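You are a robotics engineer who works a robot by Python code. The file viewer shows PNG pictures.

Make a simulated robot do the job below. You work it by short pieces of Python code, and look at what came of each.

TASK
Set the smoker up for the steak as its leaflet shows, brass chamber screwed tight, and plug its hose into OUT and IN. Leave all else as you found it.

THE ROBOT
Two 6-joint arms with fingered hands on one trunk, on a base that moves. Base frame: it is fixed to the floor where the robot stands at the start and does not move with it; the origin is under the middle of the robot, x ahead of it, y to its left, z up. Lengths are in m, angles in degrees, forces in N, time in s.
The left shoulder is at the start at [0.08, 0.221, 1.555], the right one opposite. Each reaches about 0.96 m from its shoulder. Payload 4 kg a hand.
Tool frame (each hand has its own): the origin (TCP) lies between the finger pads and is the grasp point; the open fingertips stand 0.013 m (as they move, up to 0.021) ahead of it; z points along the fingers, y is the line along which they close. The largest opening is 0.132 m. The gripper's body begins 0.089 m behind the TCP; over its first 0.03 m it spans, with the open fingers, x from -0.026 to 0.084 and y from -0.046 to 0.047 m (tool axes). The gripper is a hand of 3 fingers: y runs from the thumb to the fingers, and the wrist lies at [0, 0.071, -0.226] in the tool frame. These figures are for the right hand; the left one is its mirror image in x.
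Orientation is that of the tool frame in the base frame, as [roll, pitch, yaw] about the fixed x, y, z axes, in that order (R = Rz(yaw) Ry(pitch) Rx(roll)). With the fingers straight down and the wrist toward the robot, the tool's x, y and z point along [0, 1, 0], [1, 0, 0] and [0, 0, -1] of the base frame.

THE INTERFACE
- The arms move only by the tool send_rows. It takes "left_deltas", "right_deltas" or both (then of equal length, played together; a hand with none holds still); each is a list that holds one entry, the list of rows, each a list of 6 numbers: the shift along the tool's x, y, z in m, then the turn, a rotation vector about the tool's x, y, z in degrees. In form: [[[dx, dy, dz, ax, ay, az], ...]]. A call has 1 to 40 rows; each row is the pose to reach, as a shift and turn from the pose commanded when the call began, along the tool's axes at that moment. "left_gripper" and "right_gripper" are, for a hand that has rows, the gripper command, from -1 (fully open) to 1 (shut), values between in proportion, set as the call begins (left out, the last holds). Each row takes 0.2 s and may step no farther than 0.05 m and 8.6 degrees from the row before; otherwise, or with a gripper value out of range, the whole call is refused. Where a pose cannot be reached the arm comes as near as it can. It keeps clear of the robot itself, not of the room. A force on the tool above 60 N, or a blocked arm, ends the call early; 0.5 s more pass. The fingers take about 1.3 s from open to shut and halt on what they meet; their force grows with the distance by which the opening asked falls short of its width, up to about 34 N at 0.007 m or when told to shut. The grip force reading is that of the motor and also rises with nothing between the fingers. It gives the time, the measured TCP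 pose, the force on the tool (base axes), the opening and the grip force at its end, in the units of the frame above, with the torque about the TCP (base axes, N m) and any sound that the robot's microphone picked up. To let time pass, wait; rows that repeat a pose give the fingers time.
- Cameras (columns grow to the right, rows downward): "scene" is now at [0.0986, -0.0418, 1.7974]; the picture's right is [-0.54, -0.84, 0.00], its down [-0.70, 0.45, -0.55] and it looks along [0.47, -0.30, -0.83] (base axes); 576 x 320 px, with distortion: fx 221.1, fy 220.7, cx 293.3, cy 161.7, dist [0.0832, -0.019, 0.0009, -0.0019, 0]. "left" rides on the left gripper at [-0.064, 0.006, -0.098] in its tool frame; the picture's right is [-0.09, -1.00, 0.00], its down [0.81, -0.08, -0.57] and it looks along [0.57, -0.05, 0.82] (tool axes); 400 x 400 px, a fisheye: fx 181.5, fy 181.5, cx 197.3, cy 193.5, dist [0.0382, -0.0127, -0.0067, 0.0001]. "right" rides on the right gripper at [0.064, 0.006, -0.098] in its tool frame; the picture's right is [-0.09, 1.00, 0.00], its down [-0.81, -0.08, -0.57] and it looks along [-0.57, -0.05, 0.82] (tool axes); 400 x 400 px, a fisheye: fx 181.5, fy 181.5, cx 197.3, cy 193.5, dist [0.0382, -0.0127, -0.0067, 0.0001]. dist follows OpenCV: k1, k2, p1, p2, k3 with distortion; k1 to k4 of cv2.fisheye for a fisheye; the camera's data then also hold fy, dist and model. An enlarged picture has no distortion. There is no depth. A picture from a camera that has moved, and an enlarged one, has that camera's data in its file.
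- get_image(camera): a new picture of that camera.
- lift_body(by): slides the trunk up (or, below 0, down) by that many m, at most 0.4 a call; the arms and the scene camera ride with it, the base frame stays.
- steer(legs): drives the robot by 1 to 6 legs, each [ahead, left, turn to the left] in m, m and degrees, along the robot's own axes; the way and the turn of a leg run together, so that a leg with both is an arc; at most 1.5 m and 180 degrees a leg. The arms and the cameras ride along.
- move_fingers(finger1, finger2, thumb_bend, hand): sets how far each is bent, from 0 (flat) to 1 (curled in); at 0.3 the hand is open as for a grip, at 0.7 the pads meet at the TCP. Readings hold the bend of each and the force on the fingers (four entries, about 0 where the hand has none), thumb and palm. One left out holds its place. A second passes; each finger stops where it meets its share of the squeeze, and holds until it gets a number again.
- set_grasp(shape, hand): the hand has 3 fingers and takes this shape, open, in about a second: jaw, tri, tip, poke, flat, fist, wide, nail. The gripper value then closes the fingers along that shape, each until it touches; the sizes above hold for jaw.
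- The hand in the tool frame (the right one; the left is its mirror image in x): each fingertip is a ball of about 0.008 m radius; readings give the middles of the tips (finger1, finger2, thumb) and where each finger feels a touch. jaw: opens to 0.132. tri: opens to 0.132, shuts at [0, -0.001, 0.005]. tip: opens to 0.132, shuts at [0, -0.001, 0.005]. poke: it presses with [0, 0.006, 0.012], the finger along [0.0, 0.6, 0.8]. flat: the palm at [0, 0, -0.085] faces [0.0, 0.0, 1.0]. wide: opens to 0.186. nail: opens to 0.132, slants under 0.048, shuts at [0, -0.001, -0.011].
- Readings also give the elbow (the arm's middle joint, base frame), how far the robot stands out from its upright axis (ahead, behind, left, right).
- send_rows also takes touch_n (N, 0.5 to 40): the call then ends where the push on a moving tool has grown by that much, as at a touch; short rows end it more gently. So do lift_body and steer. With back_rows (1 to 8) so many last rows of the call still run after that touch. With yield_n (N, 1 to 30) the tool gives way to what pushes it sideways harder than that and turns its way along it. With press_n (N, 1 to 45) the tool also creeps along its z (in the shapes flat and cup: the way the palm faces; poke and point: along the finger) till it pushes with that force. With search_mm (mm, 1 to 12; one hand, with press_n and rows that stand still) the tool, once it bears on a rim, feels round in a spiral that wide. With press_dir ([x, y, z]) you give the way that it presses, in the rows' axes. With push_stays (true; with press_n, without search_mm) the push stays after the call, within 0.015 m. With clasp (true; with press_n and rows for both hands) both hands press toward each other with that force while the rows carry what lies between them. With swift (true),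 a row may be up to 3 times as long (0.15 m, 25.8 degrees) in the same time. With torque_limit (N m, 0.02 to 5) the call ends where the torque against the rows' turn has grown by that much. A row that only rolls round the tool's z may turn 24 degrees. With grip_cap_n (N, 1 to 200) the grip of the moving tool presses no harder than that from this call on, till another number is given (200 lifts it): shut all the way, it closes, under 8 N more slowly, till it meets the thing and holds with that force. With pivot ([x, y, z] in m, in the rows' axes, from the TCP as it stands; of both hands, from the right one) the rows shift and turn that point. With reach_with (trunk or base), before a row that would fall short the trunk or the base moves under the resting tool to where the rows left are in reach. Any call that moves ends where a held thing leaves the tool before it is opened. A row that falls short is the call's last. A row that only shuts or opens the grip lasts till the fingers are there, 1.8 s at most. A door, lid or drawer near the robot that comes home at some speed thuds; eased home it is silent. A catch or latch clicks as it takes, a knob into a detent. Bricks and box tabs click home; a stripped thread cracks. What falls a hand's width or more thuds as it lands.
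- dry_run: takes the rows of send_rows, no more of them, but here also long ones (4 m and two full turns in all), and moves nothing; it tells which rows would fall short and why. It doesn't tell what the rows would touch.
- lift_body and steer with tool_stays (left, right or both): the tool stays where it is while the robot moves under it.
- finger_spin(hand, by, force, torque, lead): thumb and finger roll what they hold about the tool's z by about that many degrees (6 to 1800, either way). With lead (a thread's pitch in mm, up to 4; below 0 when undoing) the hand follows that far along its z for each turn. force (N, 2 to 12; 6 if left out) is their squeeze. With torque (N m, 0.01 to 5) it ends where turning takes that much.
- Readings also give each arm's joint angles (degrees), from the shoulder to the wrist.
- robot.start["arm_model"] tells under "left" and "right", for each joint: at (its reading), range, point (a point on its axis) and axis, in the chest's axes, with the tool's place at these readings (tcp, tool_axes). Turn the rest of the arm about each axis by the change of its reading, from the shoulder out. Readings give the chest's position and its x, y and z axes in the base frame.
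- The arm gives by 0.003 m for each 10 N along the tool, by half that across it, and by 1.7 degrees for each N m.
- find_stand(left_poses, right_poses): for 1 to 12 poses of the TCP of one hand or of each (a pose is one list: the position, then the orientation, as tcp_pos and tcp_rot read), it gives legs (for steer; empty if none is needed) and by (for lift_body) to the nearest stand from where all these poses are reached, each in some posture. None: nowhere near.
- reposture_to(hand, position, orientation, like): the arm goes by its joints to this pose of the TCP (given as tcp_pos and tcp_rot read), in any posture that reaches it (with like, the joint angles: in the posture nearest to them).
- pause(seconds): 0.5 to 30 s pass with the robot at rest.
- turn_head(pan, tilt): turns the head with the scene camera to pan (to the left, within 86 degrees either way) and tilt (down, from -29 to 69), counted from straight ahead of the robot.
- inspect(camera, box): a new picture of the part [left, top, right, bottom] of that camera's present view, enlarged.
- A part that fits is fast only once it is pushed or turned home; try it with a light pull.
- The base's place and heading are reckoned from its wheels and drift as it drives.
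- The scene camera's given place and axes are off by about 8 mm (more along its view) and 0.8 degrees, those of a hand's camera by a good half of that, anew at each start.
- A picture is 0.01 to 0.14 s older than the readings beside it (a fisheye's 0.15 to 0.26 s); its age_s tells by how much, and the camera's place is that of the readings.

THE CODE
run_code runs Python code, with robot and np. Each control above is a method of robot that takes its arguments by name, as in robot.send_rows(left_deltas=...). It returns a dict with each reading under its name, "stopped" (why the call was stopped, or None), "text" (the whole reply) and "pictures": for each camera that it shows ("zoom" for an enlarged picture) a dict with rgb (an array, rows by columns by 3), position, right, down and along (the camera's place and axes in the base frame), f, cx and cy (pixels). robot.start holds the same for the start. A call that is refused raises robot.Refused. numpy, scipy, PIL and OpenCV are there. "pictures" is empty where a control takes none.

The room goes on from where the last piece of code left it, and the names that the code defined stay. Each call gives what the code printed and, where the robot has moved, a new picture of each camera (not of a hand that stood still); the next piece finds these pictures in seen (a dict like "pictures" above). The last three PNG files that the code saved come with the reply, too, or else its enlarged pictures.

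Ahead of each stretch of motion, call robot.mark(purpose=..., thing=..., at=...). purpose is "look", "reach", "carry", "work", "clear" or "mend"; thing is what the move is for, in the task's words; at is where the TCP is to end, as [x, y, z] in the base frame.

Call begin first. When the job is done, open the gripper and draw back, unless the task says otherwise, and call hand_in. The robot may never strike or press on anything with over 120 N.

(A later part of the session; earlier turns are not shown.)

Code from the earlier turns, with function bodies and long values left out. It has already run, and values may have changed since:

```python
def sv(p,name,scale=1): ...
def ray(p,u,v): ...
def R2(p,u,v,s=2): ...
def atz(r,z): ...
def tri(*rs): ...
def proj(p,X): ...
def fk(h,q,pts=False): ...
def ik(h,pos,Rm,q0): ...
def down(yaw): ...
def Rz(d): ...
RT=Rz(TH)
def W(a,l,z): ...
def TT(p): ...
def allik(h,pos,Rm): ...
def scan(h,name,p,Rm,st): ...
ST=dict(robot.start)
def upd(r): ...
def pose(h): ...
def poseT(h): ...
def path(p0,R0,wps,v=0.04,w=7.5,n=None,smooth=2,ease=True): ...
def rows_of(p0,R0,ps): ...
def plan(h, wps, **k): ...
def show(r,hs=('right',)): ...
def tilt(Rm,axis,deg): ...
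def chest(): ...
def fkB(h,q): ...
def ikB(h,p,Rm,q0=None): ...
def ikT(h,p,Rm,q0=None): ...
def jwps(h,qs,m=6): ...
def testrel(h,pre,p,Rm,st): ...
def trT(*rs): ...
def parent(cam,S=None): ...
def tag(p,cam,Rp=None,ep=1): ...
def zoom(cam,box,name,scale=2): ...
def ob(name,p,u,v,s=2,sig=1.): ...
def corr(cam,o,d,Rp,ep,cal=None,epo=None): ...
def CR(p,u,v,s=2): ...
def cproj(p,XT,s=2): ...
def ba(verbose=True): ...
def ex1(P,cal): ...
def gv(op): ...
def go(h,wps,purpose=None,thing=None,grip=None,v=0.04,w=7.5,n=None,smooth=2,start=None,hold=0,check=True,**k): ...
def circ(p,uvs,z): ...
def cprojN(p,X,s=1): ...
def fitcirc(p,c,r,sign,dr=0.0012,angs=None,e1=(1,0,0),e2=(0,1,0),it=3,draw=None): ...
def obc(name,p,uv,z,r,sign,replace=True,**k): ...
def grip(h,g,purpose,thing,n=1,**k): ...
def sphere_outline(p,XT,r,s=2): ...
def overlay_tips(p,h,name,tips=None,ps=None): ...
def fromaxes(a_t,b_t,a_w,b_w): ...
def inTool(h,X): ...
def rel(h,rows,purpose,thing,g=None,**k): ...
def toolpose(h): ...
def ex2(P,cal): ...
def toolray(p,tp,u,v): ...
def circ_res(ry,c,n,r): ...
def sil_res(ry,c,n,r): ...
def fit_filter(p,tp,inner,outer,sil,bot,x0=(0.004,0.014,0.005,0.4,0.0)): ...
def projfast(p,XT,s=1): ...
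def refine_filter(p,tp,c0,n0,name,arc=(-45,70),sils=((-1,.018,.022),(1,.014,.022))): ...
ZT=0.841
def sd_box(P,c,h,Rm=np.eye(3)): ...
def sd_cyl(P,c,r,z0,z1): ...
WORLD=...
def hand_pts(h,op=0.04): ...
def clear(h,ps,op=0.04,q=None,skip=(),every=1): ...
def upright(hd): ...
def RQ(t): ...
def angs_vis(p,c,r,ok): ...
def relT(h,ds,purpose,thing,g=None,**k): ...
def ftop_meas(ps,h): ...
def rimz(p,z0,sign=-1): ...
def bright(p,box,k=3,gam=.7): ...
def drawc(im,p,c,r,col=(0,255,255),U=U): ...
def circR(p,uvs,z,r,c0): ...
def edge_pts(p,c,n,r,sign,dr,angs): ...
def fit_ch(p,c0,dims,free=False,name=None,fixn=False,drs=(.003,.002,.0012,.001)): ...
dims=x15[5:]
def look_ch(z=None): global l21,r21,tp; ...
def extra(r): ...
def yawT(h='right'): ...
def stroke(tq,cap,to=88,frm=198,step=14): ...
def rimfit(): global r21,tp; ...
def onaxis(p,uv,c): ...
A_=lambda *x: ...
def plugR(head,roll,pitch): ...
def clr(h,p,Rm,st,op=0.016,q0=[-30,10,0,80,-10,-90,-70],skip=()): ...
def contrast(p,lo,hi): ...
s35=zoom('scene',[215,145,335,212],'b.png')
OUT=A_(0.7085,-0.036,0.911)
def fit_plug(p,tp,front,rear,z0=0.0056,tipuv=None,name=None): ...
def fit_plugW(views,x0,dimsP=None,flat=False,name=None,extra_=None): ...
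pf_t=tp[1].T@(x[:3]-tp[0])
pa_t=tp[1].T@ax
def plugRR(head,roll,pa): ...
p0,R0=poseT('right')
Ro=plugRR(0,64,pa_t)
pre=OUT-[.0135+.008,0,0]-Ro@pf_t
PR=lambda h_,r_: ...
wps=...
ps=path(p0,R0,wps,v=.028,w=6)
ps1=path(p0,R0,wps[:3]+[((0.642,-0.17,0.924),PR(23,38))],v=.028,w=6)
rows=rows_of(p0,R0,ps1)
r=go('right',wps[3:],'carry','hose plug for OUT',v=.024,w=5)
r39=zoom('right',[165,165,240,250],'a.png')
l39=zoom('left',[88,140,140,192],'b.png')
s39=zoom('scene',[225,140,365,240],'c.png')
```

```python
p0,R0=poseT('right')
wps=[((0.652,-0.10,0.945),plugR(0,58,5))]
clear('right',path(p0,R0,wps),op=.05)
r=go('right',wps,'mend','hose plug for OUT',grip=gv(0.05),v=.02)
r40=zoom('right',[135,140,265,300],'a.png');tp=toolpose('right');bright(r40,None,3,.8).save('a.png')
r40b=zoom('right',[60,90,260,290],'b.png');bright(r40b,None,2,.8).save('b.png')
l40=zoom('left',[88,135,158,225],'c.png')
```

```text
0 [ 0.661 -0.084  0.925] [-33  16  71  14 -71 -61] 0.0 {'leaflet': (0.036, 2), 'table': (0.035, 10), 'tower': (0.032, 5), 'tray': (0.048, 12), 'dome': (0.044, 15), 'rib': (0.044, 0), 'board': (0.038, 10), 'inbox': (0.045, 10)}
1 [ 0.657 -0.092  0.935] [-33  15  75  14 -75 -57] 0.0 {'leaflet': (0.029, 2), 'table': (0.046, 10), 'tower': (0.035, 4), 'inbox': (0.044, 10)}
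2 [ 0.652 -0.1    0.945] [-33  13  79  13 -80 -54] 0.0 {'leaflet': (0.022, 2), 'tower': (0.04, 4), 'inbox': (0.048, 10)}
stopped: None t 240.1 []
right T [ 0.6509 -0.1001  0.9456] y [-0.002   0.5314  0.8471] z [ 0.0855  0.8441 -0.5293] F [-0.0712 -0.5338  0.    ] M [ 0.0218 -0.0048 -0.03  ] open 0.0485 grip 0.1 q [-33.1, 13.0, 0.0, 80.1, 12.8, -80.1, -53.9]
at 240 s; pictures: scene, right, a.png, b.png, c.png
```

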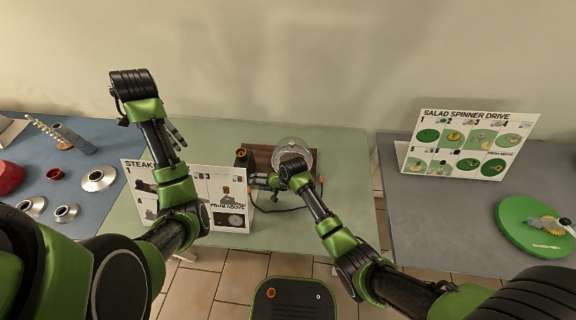

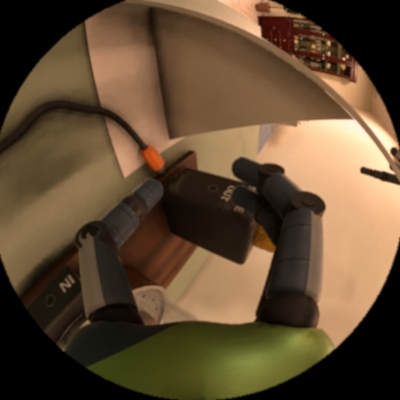

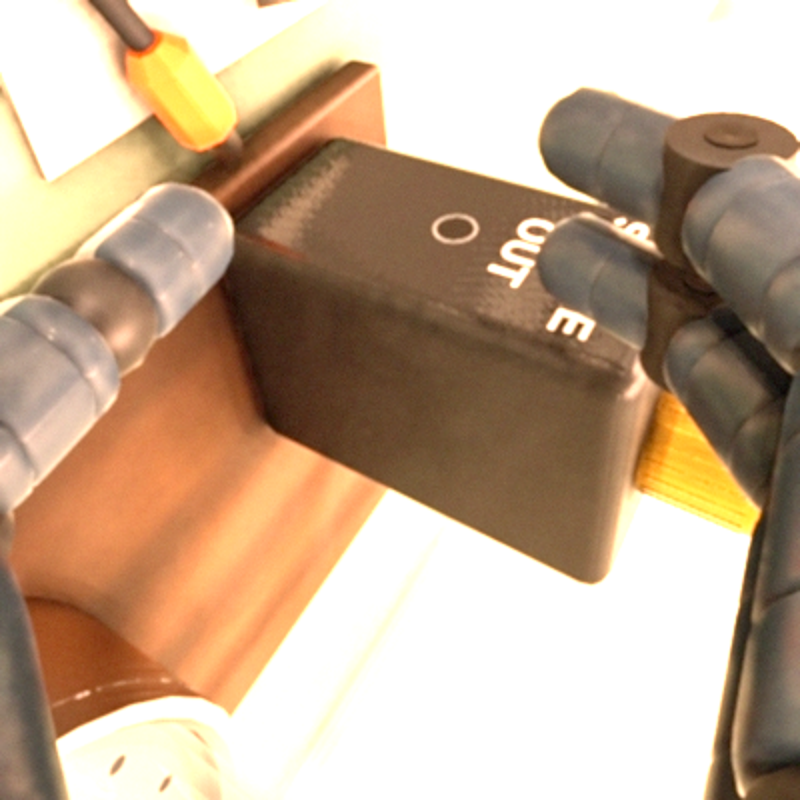

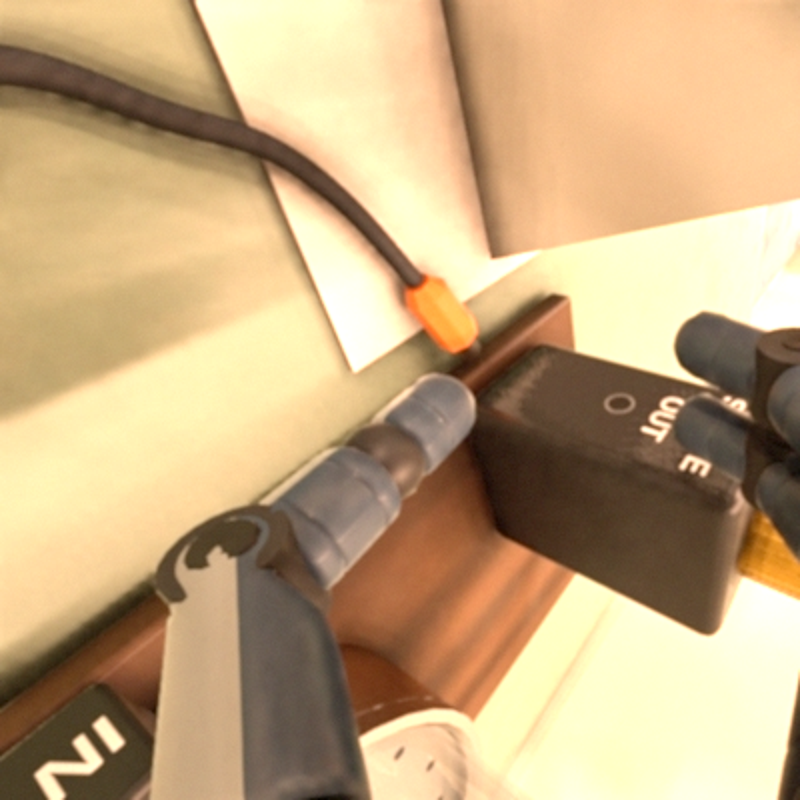

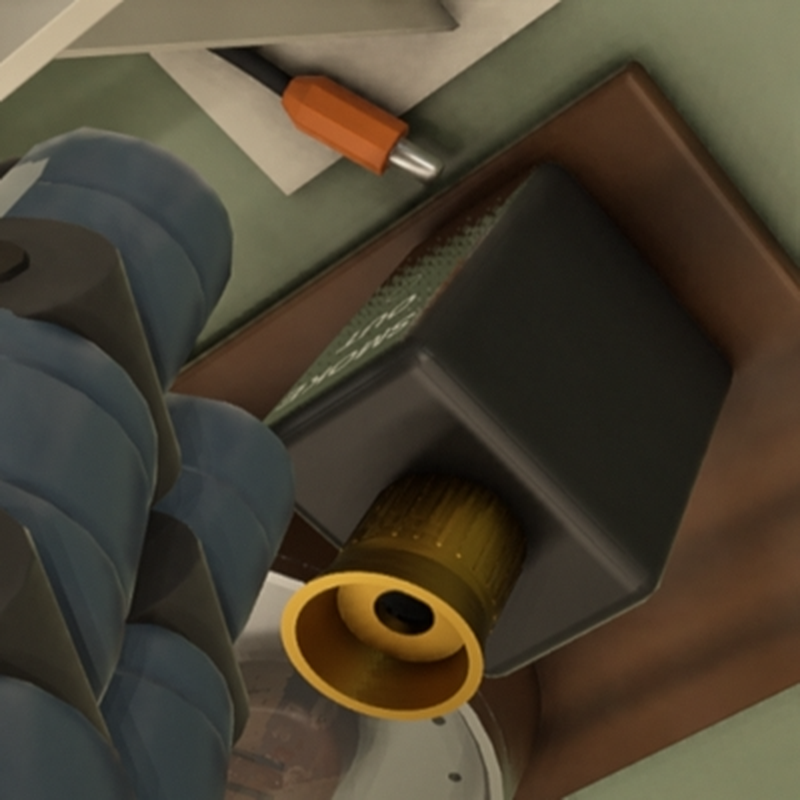

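```python
def ata(ry,a0): o,d=ry; return o+d*(a0-o[0])/d[0]
print('OUT tri',tri(CR(r40,455,228),CR(l39,512,409)))
for a0 in(.705,.708,.711):
    O_=ata(CR(r40,455,228),a0)
    print(a0,'right',O_,'ring',np.linalg.norm(ata(CR(r40,431,230),a0)-ata(CR(r40,479,226),a0)),np.linalg.norm(ata(CR(r40,456,213),a0)-ata(CR(r40,454,244),a0)),
      'left edge',ata(CR(r40,460,169),a0+.002),'right edge',ata(CR(r40,430,308),a0+.0005),'bottom',ata(CR(r40,280,178),a0),'top',ata(CR(r40,634,355),a0+.001),'| leftcam',ata(CR(l39,512,409),a0))
xl40=fit_ch(l40,atz(CR(l40,383,648),1.025),dims,drs=(.003,.003,.002,.0012,.001))
xs35=fit_ch(s35,A_(.75,-.0385,1.0237),dims,drs=(.002,.0012,.001))
print('IN',tri(CR(s35,711,376),ray and CR(tag(dict(seen['right']),'right',ep=2),50,300,1)))
print('A',atz(CR(l40,396,150),.852),atz(CR(l40,286,93),.852),atz(CR(r40b,458,338),.852),atz(CR(r40b,420,282),.852))
hose=[(288,343),(297,385),(322,425),(355,450),(385,466),(430,458),(500,456),(570,442),(630,432),(735,390),(746,350),(750,310),(745,275)]
H=np.array([atz(CR(s39,*uv),.845) for uv in hose]);print(H)
print('B',atz(CR(s39,742,231),.85),atz(CR(s39,745,275),.85),'corner',atz(CR(s39,706,312),.8515))
```

```text
OUT tri (array([ 0.7081, -0.0329,  0.918 ]), [0.0016, 0.0016])
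0.705 right [ 0.705  -0.0384  0.9214] ring 0.01243762490918312 0.012890423987038926 left edge [ 0.707  -0.0114  0.9084] right edge [ 0.7055 -0.0667  0.93  ] bottom [ 0.705  -0.0396  0.8643] top [ 0.706  -0.0592  0.9756] | leftcam [ 0.705  -0.0228  0.9311]
0.708 right [ 0.708  -0.0351  0.9195] ring 0.012728132129162375 0.013191507293873885 left edge [ 0.71   -0.0076  0.9062] right edge [ 0.7085 -0.0641  0.9283] bottom [ 0.708  -0.0364  0.8611] top [ 0.709  -0.0564  0.975 ] | leftcam [ 0.708  -0.0375  0.9096]
0.711 right [ 0.711  -0.0318  0.9176] ring 0.013018639349141752 0.013492590600708818 left edge [ 0.713  -0.0037  0.904 ] right edge [ 0.7115 -0.0614  0.9266] bottom [ 0.711  -0.0331  0.8579] top [ 0.712  -0.0536  0.9743] | leftcam [ 0.711  -0.0521  0.888 ]
[ 0.7525 -0.0293  1.0264  0.0051  0.0011  0.022   0.0188  0.0068  0.013 ] 0.6391370643653984
[ 0.753  -0.0364  1.0199 -0.0032 -0.0014  0.022   0.0188  0.0068  0.013 ] 1.6222941745553936
IN (array([ 0.6973, -0.2343,  0.8764]), [0.0013, 0.0013])
A [ 0.6827 -0.0436  0.852 ] [ 0.6528 -0.0581  0.852 ] [ 0.6851 -0.0506  0.852 ] [ 0.6552 -0.0611  0.852 ]
[[ 0.655  -0.0637  0.845 ]
 [ 0.625  -0.0754  0.845 ]
 [ 0.5983 -0.097   0.845 ]
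 [ 0.583  -0.1216  0.845 ]
 [ 0.5737 -0.1429  0.845 ]
 [ 0.5815 -0.1716  0.845 ]
 [ 0.5865 -0.2173  0.845 ]
 [ 0.5997 -0.2624  0.845 ]
 [ 0.6098 -0.3015  0.845 ]
 [ 0.645  -0.3704  0.845 ]
 [ 0.6748 -0.3774  0.845 ]
 [ 0.7052 -0.3798  0.845 ]
 [ 0.7321 -0.376   0.845 ]]
B [ 0.7646 -0.3729  0.85  ] [ 0.7296 -0.3755  0.85  ] corner [ 0.6981 -0.3489  0.8515]
at 240 s; pictures: none, as the robot has not moved
```

```python
OUT=A_(0.708,-0.035,0.919)
WORLD['dome']=lambda P:np.minimum(sd_cyl(P,(.807,-.236),0.085,ZT,0.985),sd_cyl(P,(.807,-.236),0.02,ZT,1.04))
WORLD['tower']=lambda P:sd_box(P,np.array([0.751,-0.035,0.914]),np.array([.043,.031,.063]))
WORLD['chamber']=lambda P:sd_cyl(P,(0.751,-0.035),0.022,0.97,1.024)
def hand_pts(h,op=0.04):
    s=1 if h=='right' else -1; L=[]; y=op/2+.008
    for x in(.012,-.012): L+=[(x,y,.005,.008),(x,y+.016,-.012,.011),(x,min(y+.03,.065),-.04,.012),(x,.036,-.075,.012)]
    L+=[(0,-y,.005,.008),(0,-y-.016,-.012,.011),(0,-min(y+.03,.065),-.04,.012),(0,-.036,-.075,.012)]
    for z in(-.108,-.13): L+=[(0,yy,z,.028) for yy in(-.02,0,.02)]
    L+=[(.069,yy,-.106,.017) for yy in(.004,.009)]+[(.04,.006,-.118,.012),(0,.026,-.172,.04),(0,.05,-.2,.045),(0,.071,-.226,.05)]
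    L=np.array(L);L[:,0]*=s;return L
G=A_(0.675,-0.3775,0.87); RG=down(-97)
q0=np.array(ST['right_joint angles']); q1,er=ikT('right',G,RG,[-8,10,0,75,38,-85,105]);print(q1,er)
p0,R0=poseT('right')
wps=[((0.645,-0.16,0.97),RQ(.1)),((0.635,-0.24,0.99),RQ(.33)),((0.645,-0.31,0.98),RQ(.56)),((0.668,-0.365,0.93),RQ(.82)),(G+[0,0,.01],RG)]
ps=path(p0,R0,wps,w=8);print(len(ps));clear('right',ps,every=3,op=.03)
print(robot.dry_run(right_deltas=[rows_of(p0,R0,ps)])['text'])
print('drag');clear('right',[(A_(.675,-.3775,.854),RG),(A_(.54,-.455,.854),down(-117))],q=q1,op=.01)
def flipR(head,roll,pitch=0): return Rz(head)@tilt(tilt(down(-90),(0,1,0),-pitch),(1,0,0),roll)
print('pick/insert');clear('right',[(A_(.646,-.135,.854),flipR(3,0)),(A_(.66,-.10,.925),flipR(2,18)),(A_(.668,-.038,.925),flipR(0,25)),(A_(.688,-.038,.925),flipR(0,25))],q=q1,op=.012)
```

```text
[ -7.7979   7.9281   0.      81.6486  39.1658 -80.1102 101.2686] 4.425231517480443e-12
27
0 [ 0.65  -0.114  0.951] [-32  11  83  14 -82 -51] 0.0 {'leaflet': (0.032, 2), 'tower': (0.048, 4)}
3 [ 0.643 -0.173  0.973] [-28   2  97  17 -87 -33] 0.0 {}
6 [ 0.638 -0.213  0.983] [-26  -3 105  19 -90 -13] 0.0 {}
9 [ 0.637 -0.251  0.988] [-24  -7 111  22 -91   8] 0.0 {}
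12 [ 0.642 -0.286  0.983] [-22  -7 112  25 -92  27] 0.0 {}
15 [ 0.648 -0.317  0.973] [-19  -6 111  28 -92  46] 0.0 {}
18 [ 0.658 -0.342  0.951] [-16  -3 106  31 -91  63] 0.0 {}
21 [ 0.668 -0.364  0.928] [-12   1  99  34 -88  80] 0.0 {}
24 [ 0.673 -0.373  0.897] [ -9   5  89  37 -84  95] 0.0 {'table': (0.042, 8), 'board': (0.04, 8)}
26 [ 0.675 -0.378  0.88 ] [ -8   8  84  39 -81 102] 0.0 {'table': (0.026, 0), 'board': (0.025, 8)}
right hand would fall short: row 27 (row 27: joint 6 at its end (1 is at the shoulder); short by 0.002 m and 92.0 degrees; another posture of the arm reaches the last pose; with reach_with the robot looks for a place from which the rows are in reach)
right fingertips at the last pose, as now bent (base frame): [[0.562, -0.566, 0.875], [0.539, -0.558, 0.875], [0.574, -0.5, 0.877]]
drag
0 [ 0.675 -0.378  0.854] [ -8   8  78  40 -78  99] 0.0 {'table': (0.0, 0), 'board': (0.015, 9)}
1 [ 0.54  -0.455  0.854] [  2 -17 104  38 -72 108] 0.0 {'table': (0.0, 0)}
pick/insert
0 [ 0.646 -0.135  0.854] [-36  22  59  37 -62 111] 0.0 {'leaflet': (0.036, 15), 'table': (0.0, 0), 'tray': (0.038, 19), 'dome': (0.03, 19), 'board': (0.032, 1), 'inbox': (0.031, 2)}
1 [ 0.66  -0.1    0.925] [-32  20  69  55 -64 106] 0.0 {'leaflet': (0.019, 15), 'tower': (0.037, 10), 'dome': (0.037, 19), 'rib': (0.048, 10)}
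2 [ 0.668 -0.038  0.925] [-36  25  58  64 -55 100] 0.0 {'leaflet': (0.015, 21), 'tower': (0.017, 1), 'chamber': (0.014, 18), 'rib': (0.018, 8)}
3 [ 0.688 -0.038  0.925] [-34  29  52  66 -55  97] 0.0 {'leaflet': (0.028, 21), 'tower': (-0.002, 1), 'chamber': (0.013, 18), 'rib': (0.03, 4)}
at 240 s; pictures: scene
```

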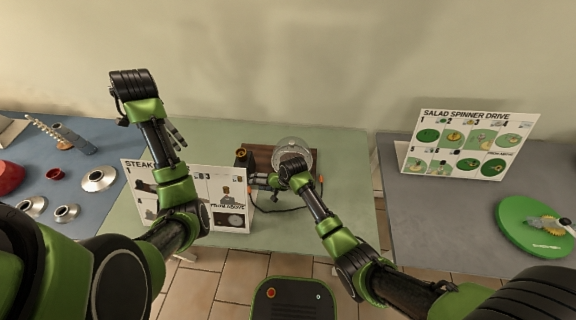

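```python
def run_split(h,ps,k,purpose,thing,g=None):
    p0,R0=poseT(h); robot.mark(purpose=purpose,thing=thing,at=(RT@ps[-1][0]).round(4).tolist())
    for (pa,Ra),seg in(((p0,R0),ps[:k]),(ps[k-1],ps[k:])):
        a={h+'_deltas':[rows_of(pa,Ra,seg)]}
        d=robot.dry_run(**a)['text']
        if not d.startswith('every'): print(d);return
        if g is not None: a[h+'_gripper']=g
        r=robot.send_rows(**a);show(r,(h,))
        if r['stopped']: return r
    return r
r=run_split('right',ps,21,'mend','hose',gv(0.028))
r41=zoom('right',[140,110,260,230],'a.png');tp=toolpose('right')
s41=zoom('scene',[225,140,365,240],'b.png')
```

```text
stopped: None t 244.9 []
right T [ 0.6667 -0.3565  0.9375] y [ 0.3883 -0.9046  0.1759] z [ 0.3873 -0.013  -0.9219] F [ 0.438  -0.5081  0.1   ] M [-0.0048 -0.0218  0.01  ] open 0.0273 grip 0.0 q [-13.9, -0.7, 0.0, 102.4, 33.0, -89.2, 74.8]
stopped: None t 246.6 []
right T [ 0.6779 -0.3765  0.8796] y [-0.1236 -0.9923 -0.0017] z [ 0.0019  0.0015 -1.    ] F [ 0.73   -0.8468 -0.3   ] M [ 0.0121 -0.0072 -0.01  ] open 0.0273 grip 0.1 q [-8.0, 7.4, 0.0, 84.2, 39.0, -81.2, 102.6]
at 247 s; pictures: scene, right, a.png, b.png
```

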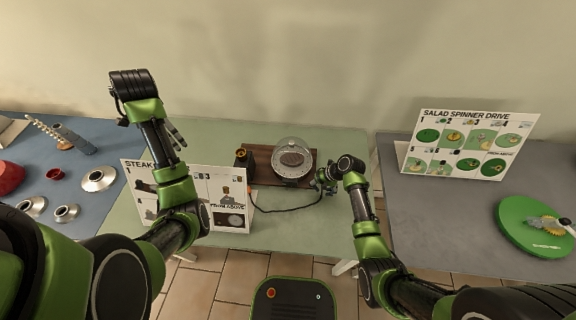

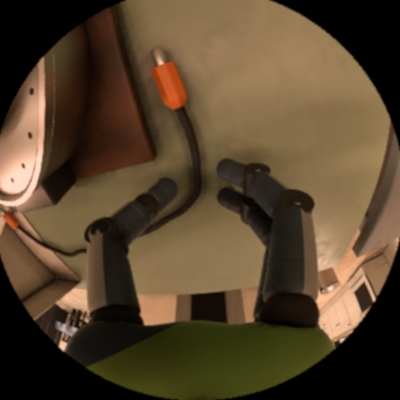

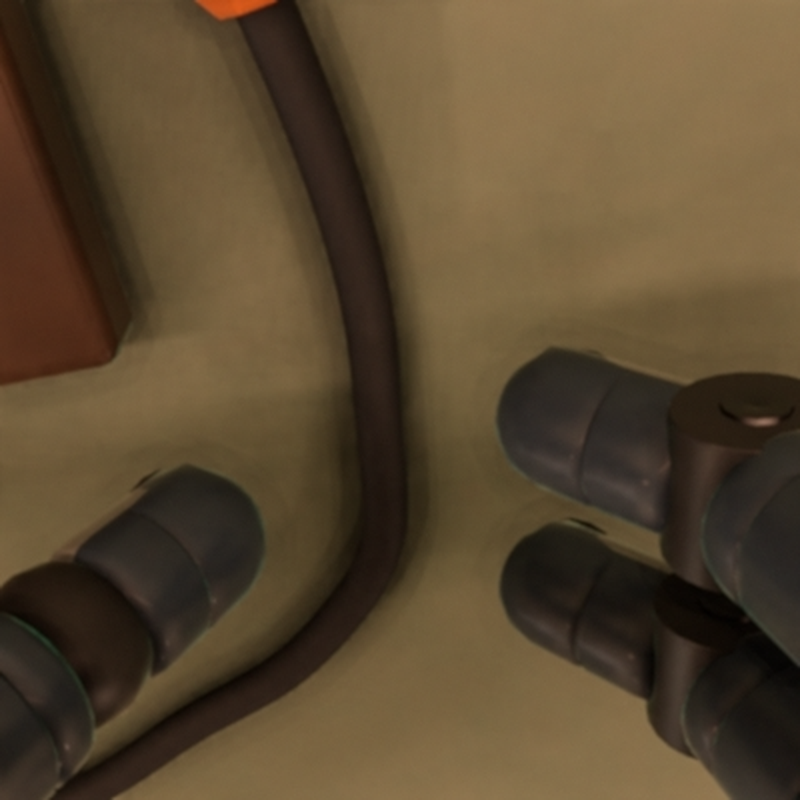

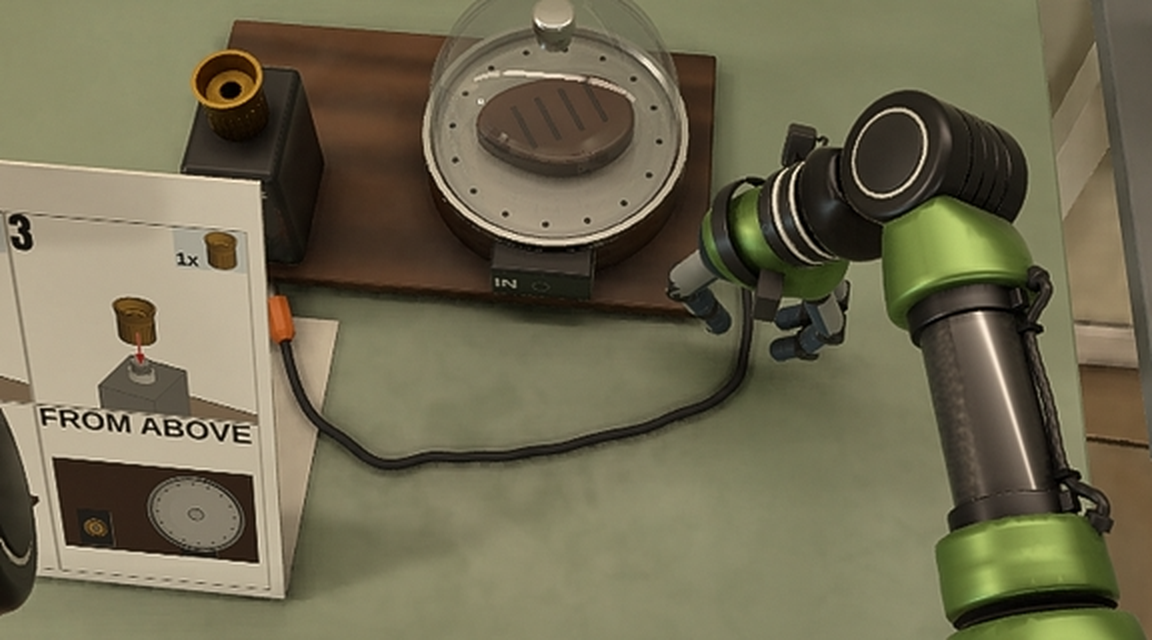

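```python
print([tp[1].T@(atz(CR(r41,*uv),.845)-tp[0]) for uv in[(370,330),(381,430),(384,520)]])
zs_=[.006,.012,.017,.02]+list(np.arange(.0215,.0296,.001))
rows=[(0,0,z) for z in zs_]+[(0,0,zs_[-1]-.0006)]
r=rel('right',rows,'mend','hose',touch_n=2.5,back_rows=1);extra(r)
r=grip('right',1,'mend','hose',n=3,grip_cap_n=10);print(r.get('right_touch'))
r42=zoom('right',[140,120,260,240],'a.png')
```

```text
[array([ 0.0101, -0.0012,  0.0366]), array([-0.005 , -0.0012,  0.0366]), array([-0.0201, -0.0021,  0.0365])]
stopped: None t 250.3 []
right T [ 0.6747 -0.3777  0.8573] y [-0.1219 -0.9925 -0.    ] z [ 0.0017 -0.0002 -1.    ] F [ 0.0479  0.2184 -0.2   ] M [-0.0025  0.0097 -0.01  ] open 0.0281 grip 0.0 q [-8.0, 7.7, 0.0, 79.8, 39.4, -78.1, 99.9]
[[0.012, 0.0226, 0.0047], [-0.012, 0.0225, 0.0055], [0.0009, -0.0234, 0.0043]] [0.0, 0.0, 0.1, 0.0, 0.1, 0.0] None
['t: 250.3', "right joints allow a turn about the tool's z of: [60.0, -70.0]", 'a touch in row 12; it went on from row 14']
stopped: None t 252.3 []
right T [ 0.6751 -0.3785  0.855 ] y [-0.1219 -0.9925 -0.    ] z [ 0.0017 -0.0002 -1.    ] F [-0.0222 -0.7277  1.3   ] M [0.0169 0.0146 0.    ] open 0.0001 grip 10.3 q [-8.1, 7.5, 0.0, 80.0, 39.4, -78.2, 100.1]
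[[0.0121, 0.0041, 0.0061], [-0.0123, 0.0047, 0.0062], [0.001, -0.0088, 0.0056]] [0.1, 0.1, 0.1, 0.0, 0.0, 0.1]
None
at 252 s; pictures: scene, right, a.png
```

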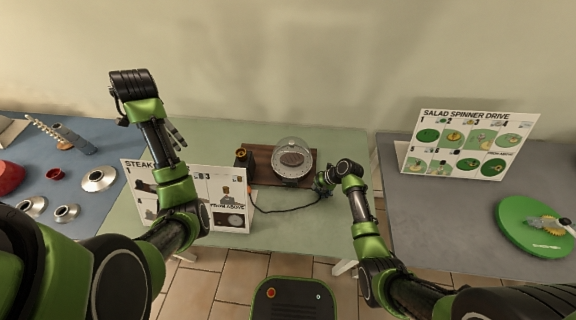

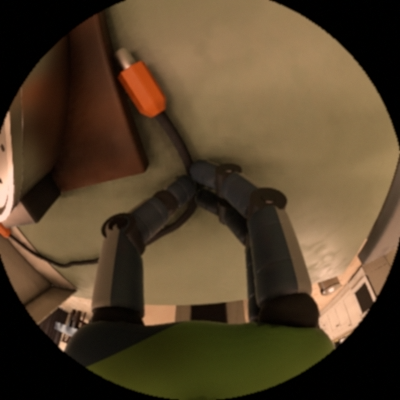

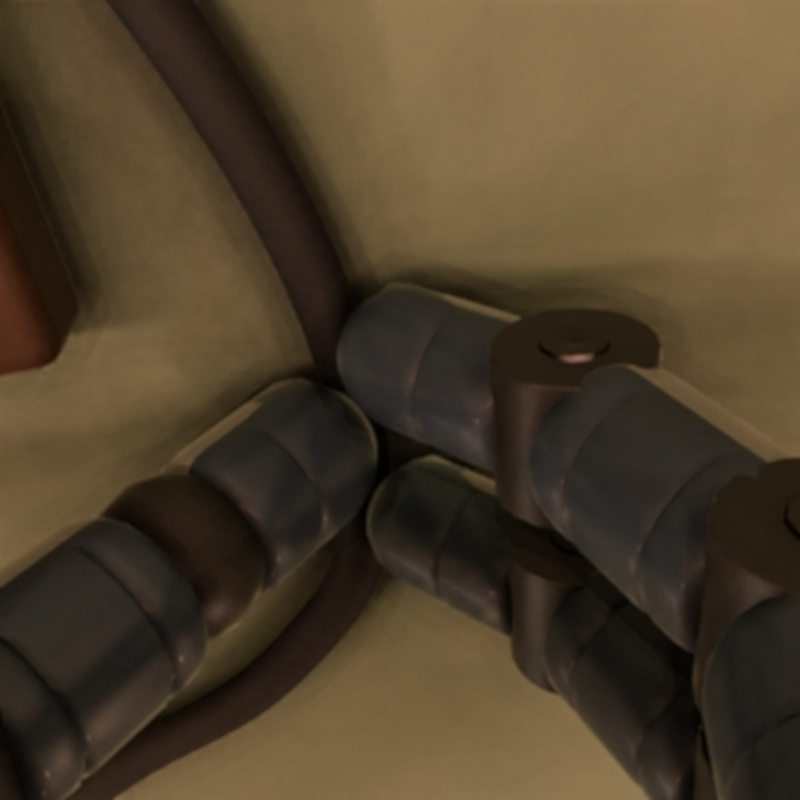

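```python
r=rel('right',[(0,0,-.001),(0,-.002,-.001),(0,-.002,0)],'mend','hose',g=gv(0.02))
r=rel('right',[(0,0,0)]*5,'mend','hose',press_n=3);print(r.get('right_mean force'))
r43=zoom('right',[140,120,260,240],'b.png')
r=rel('right',[(0,0,0)]*4,'mend','hose',g=1,grip_cap_n=6,press_n=3);print(r.get('right_mean force'))
r43=zoom('right',[140,120,260,240],'a.png')
```

```text
stopped: None t 254.0 []
right T [ 0.6753 -0.3755  0.855 ] y [-0.1219 -0.9925 -0.    ] z [ 0.  0. -1.] F [-0.6529 -0.681  -0.4   ] M [-0.0243  0.0145  0.    ] open 0.0212 grip 0.1 q [-8.3, 7.7, 0.0, 79.7, 39.4, -78.0, 100.2]
[[0.0115, 0.0177, 0.0047], [-0.0118, 0.019, 0.005], [0.0003, -0.0194, 0.0039]] [0.0, 0.0, 0.1, 0.1, 0.0, 0.0] None
stopped: None t 255.4 []
right T [ 0.6746 -0.3757  0.855 ] y [-0.1219 -0.9925 -0.0017] z [ 0.0019  0.0015 -1.    ] F [-0.0748  0.7031  5.    ] M [ 0.1311 -0.0287  0.03  ] open 0.0202 grip 0.1 q [-8.3, 7.8, 0.0, 79.4, 39.6, -77.8, 100.0]
[[0.0115, 0.0177, 0.0047], [-0.0118, 0.019, 0.005], [0.0003, -0.0194, 0.0039]] [0.0, 0.0, 0.0, 0.1, 4.7, 0.0] [None, None, [-0.0009, -0.0202, 0.0147]]
[-0.48, 0.31, 2.55]
stopped: None t 257.4 []
right T [ 0.6752 -0.3737  0.8549] y [-0.1219 -0.9925 -0.    ] z [ 0.0017 -0.0002 -1.    ] F [ 0.6319 -0.459   1.8   ] M [ 0.0171 -0.0266 -0.01  ] open 0.0001 grip 5.7 q [-8.3, 7.8, 0.0, 79.7, 39.4, -78.0, 100.2]
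[[0.0115, 0.0062, 0.0066], [-0.0118, 0.0071, 0.0054], [-0.0002, -0.0088, 0.0051]] [0.0, 0.0, 0.0, 0.0, 1.2, 0.1] [None, None, [-0.0007, -0.0101, 0.0155]]
[-0.38, 0.4, 4.21]
at 257 s; pictures: scene, b.png, a.png
```

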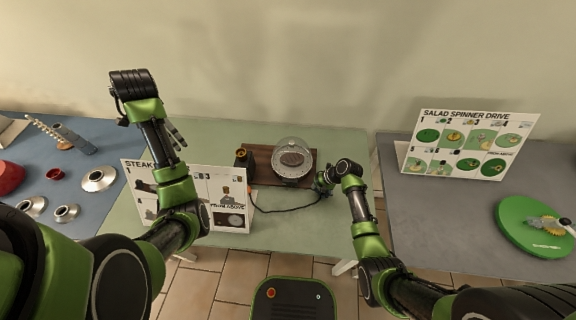

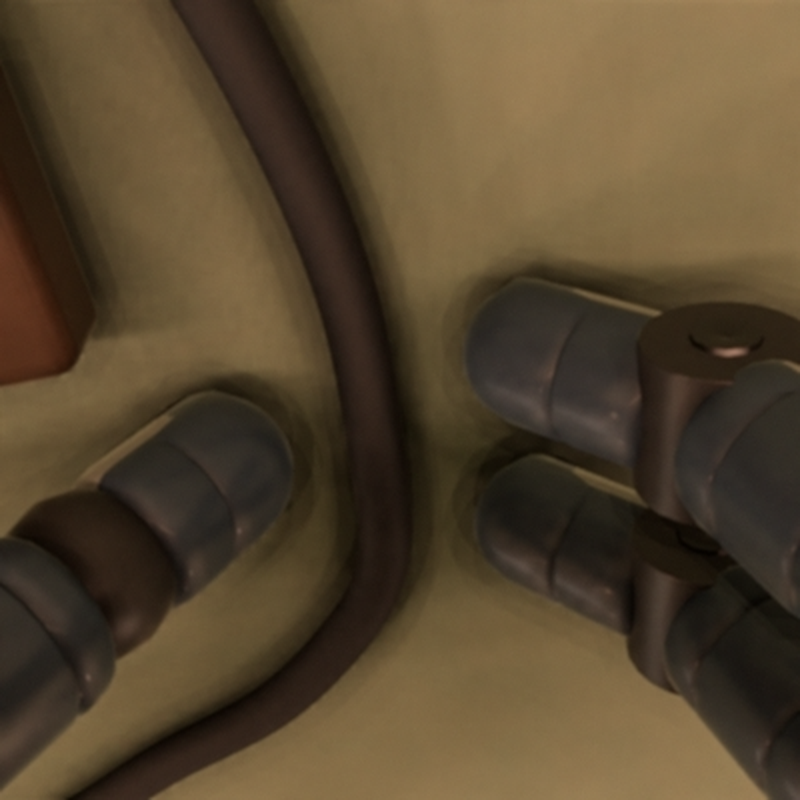

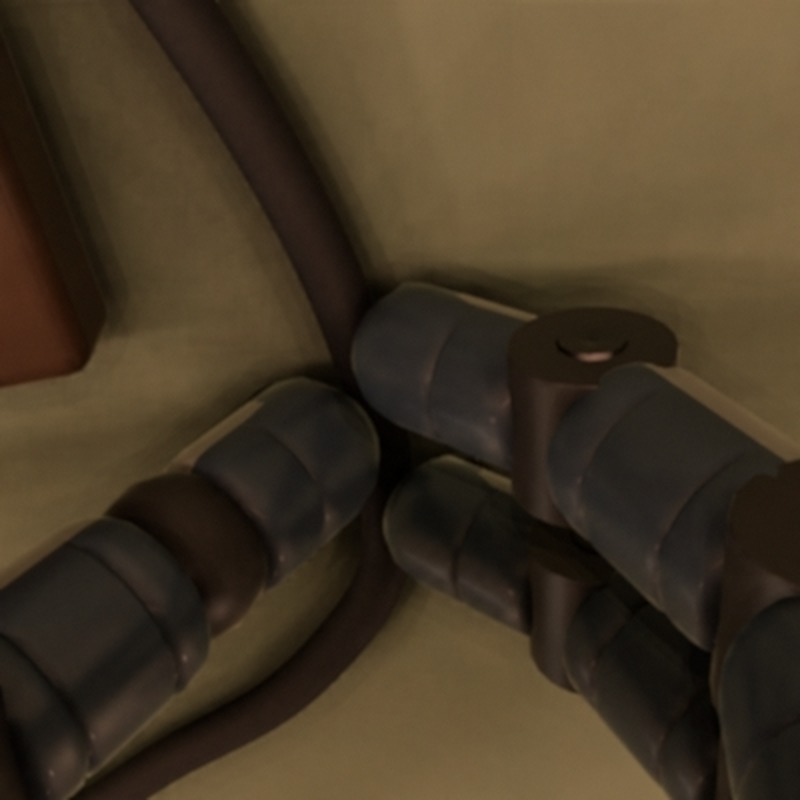

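```python
p0,R0=poseT('right')
wps=[(p0+[-.012,-.04,0],down(-100)),(p0+[-.06,-.062,0],down(-108))]
r=go('right',wps,'mend','hose',v=.014,press_n=1.5);print(ST['right_finger forces'])
s44=zoom('scene',[225,150,365,250],'a.png')
```

```text
stopped: None t 259.7 []
right T [ 0.6149 -0.437   0.8558] y [-0.3074 -0.9516 -0.0017] z [ 0.0022  0.0011 -1.    ] F [1.0664 0.2698 1.4   ] M [ 0.0001 -0.0412  0.    ] open 0.0001 grip 5.9 q [-0.5, -4.3, 0.0, 93.5, 38.9, -77.3, 103.7]
[0.0, 0.0, 0.1, 0.0, 1.3, 0.0]
at 260 s; pictures: scene, right, a.png
```

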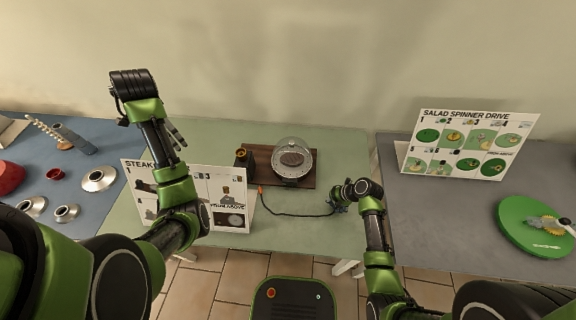

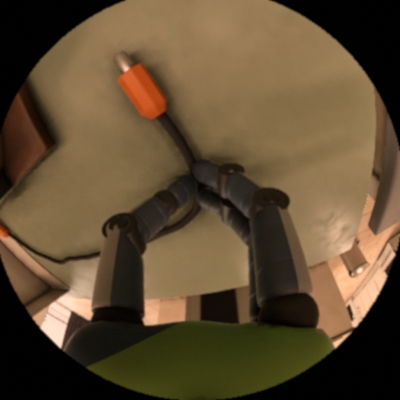

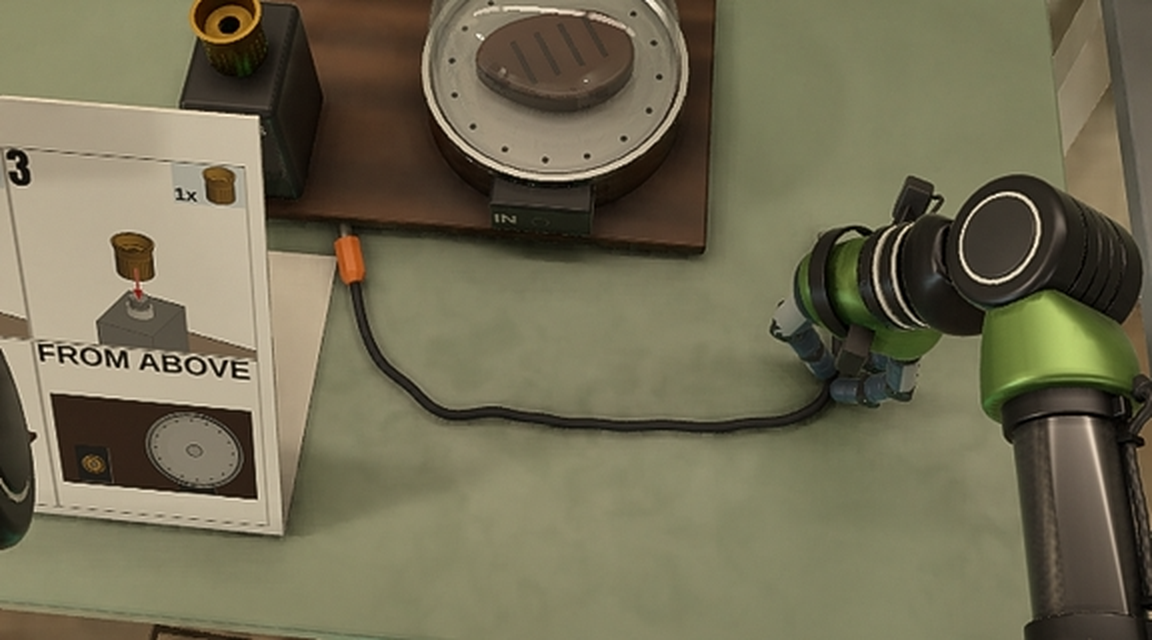

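```python
print(atz(CR(s44,347,237),.85),atz(CR(s44,353,282),.85))
p0,R0=poseT('right')
wps=[(p0+[-.075,-.025,0],down(-117))]
r=go('right',wps,'mend','hose',v=.014,press_n=1.5);print(ST['right_finger forces'])
s44=zoom('scene',[225,150,365,250],'a.png')
s44b=zoom('scene',[255,180,290,210],'b.png')
```

```text
[ 0.687  -0.1012  0.85  ] [ 0.6539 -0.1107  0.85  ]
stopped: None t 261.8 []
right T [ 0.5395 -0.4627  0.8565] y [-0.454 -0.891  0.007] z [-0.0063 -0.0046 -1.    ] F [1.1622 0.7067 1.4   ] M [ 0.0049 -0.0194  0.    ] open 0.0001 grip 6.6 q [3.4, -16.9, 0.0, 104.9, 37.7, -73.7, 107.4]
[0.0, 0.0, 0.0, 0.0, 1.5, 0.0]
at 262 s; pictures: scene, right, a.png, b.png
```

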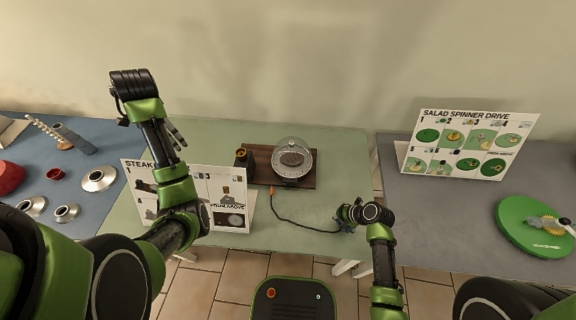

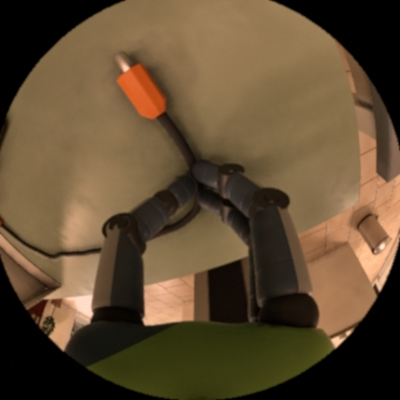

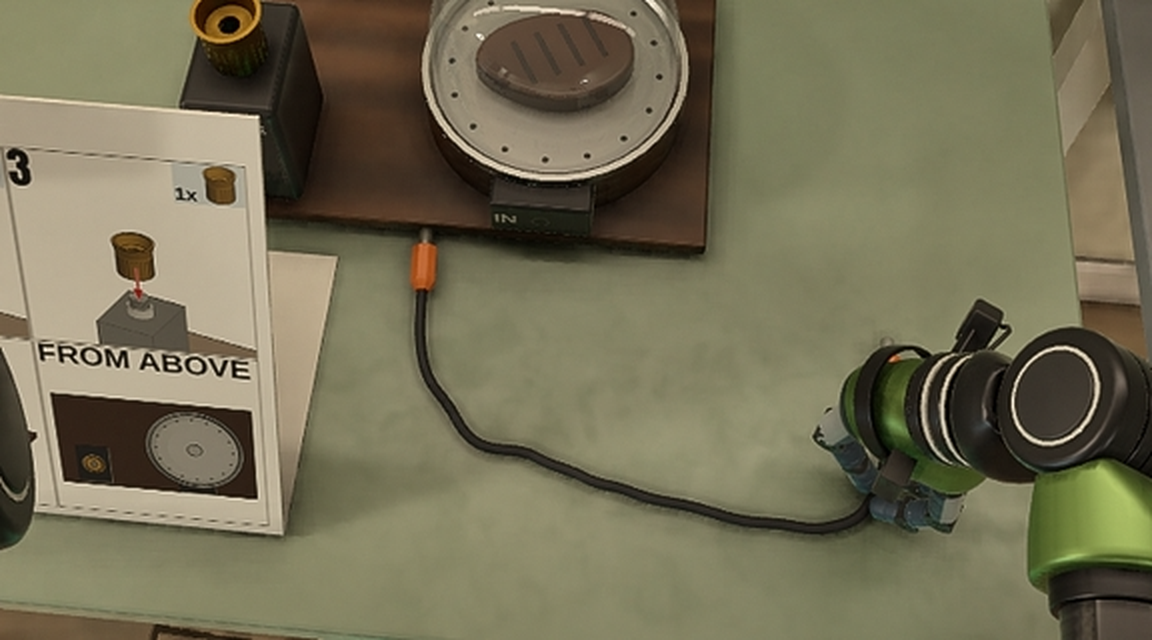

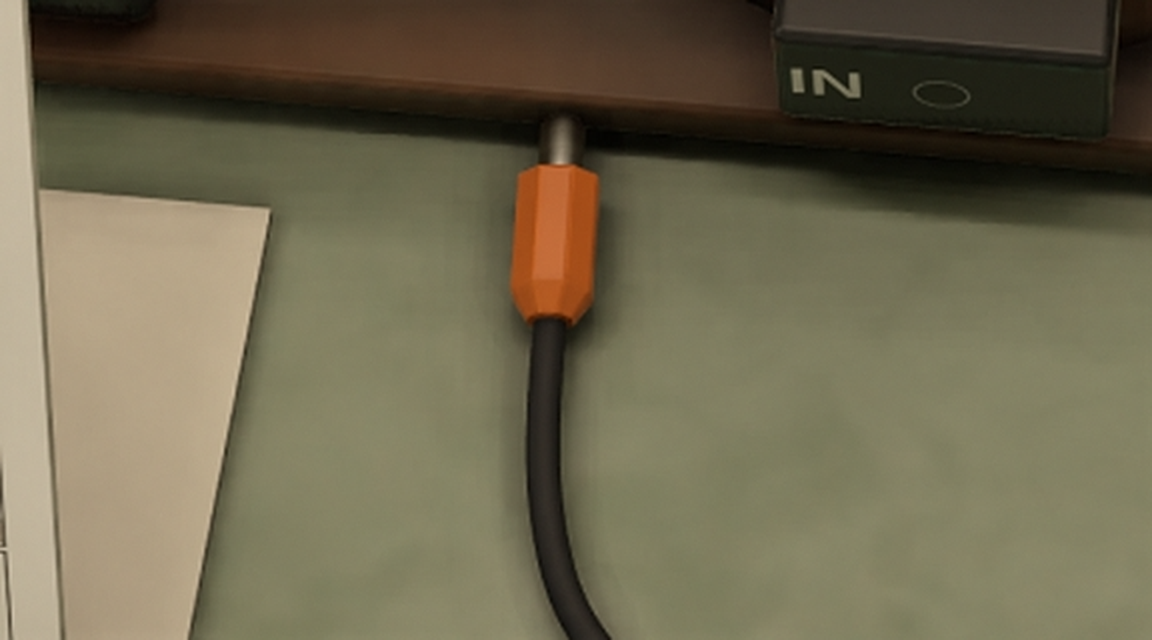

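```python
p0,R0=poseT('right')
r=go('right',[(p0+[.003,.024,0],R0)],'mend','hose',v=.012,press_n=1.5)
r=rel('right',[(0,0,-.001),(0,0,-.004),(0,0,-.02),(0,0,-.04)],'mend','hose',g=gv(0.035))
s45=zoom('scene',[225,150,365,250],'a.png')
s45b=zoom('scene',[252,180,287,210],'b.png')
```

```text
stopped: None t 263.0 []
right T [ 0.5429 -0.4384  0.8562] y [-0.4508 -0.8926  0.0087] z [-0.0071 -0.0062 -1.    ] F [-0.3165  0.4357  0.9   ] M [0.0048 0.0218 0.01  ] open 0.0001 grip 5.9 q [-1.6, -16.5, 0.0, 104.6, 36.4, -70.9, 111.7]
stopped: None t 264.9 []
right T [ 0.5454 -0.4378  0.8953] y [-0.4493 -0.8934  0.007 ] z [-0.0063 -0.0047 -1.    ] F [-0.751  -0.2932  0.1   ] M [-0.0072 -0.0121  0.    ] open 0.0358 grip 0.1 q [-1.7, -16.6, 0.0, 111.5, 35.3, -76.2, 115.9]
[[0.0115, 0.0246, 0.0048], [-0.0114, 0.0251, 0.0047], [0.0, -0.0267, 0.0038]] [0.0, 0.0, 0.0, 0.1, 0.0, 0.1] None
at 265 s; pictures: scene, right, a.png, b.png
```

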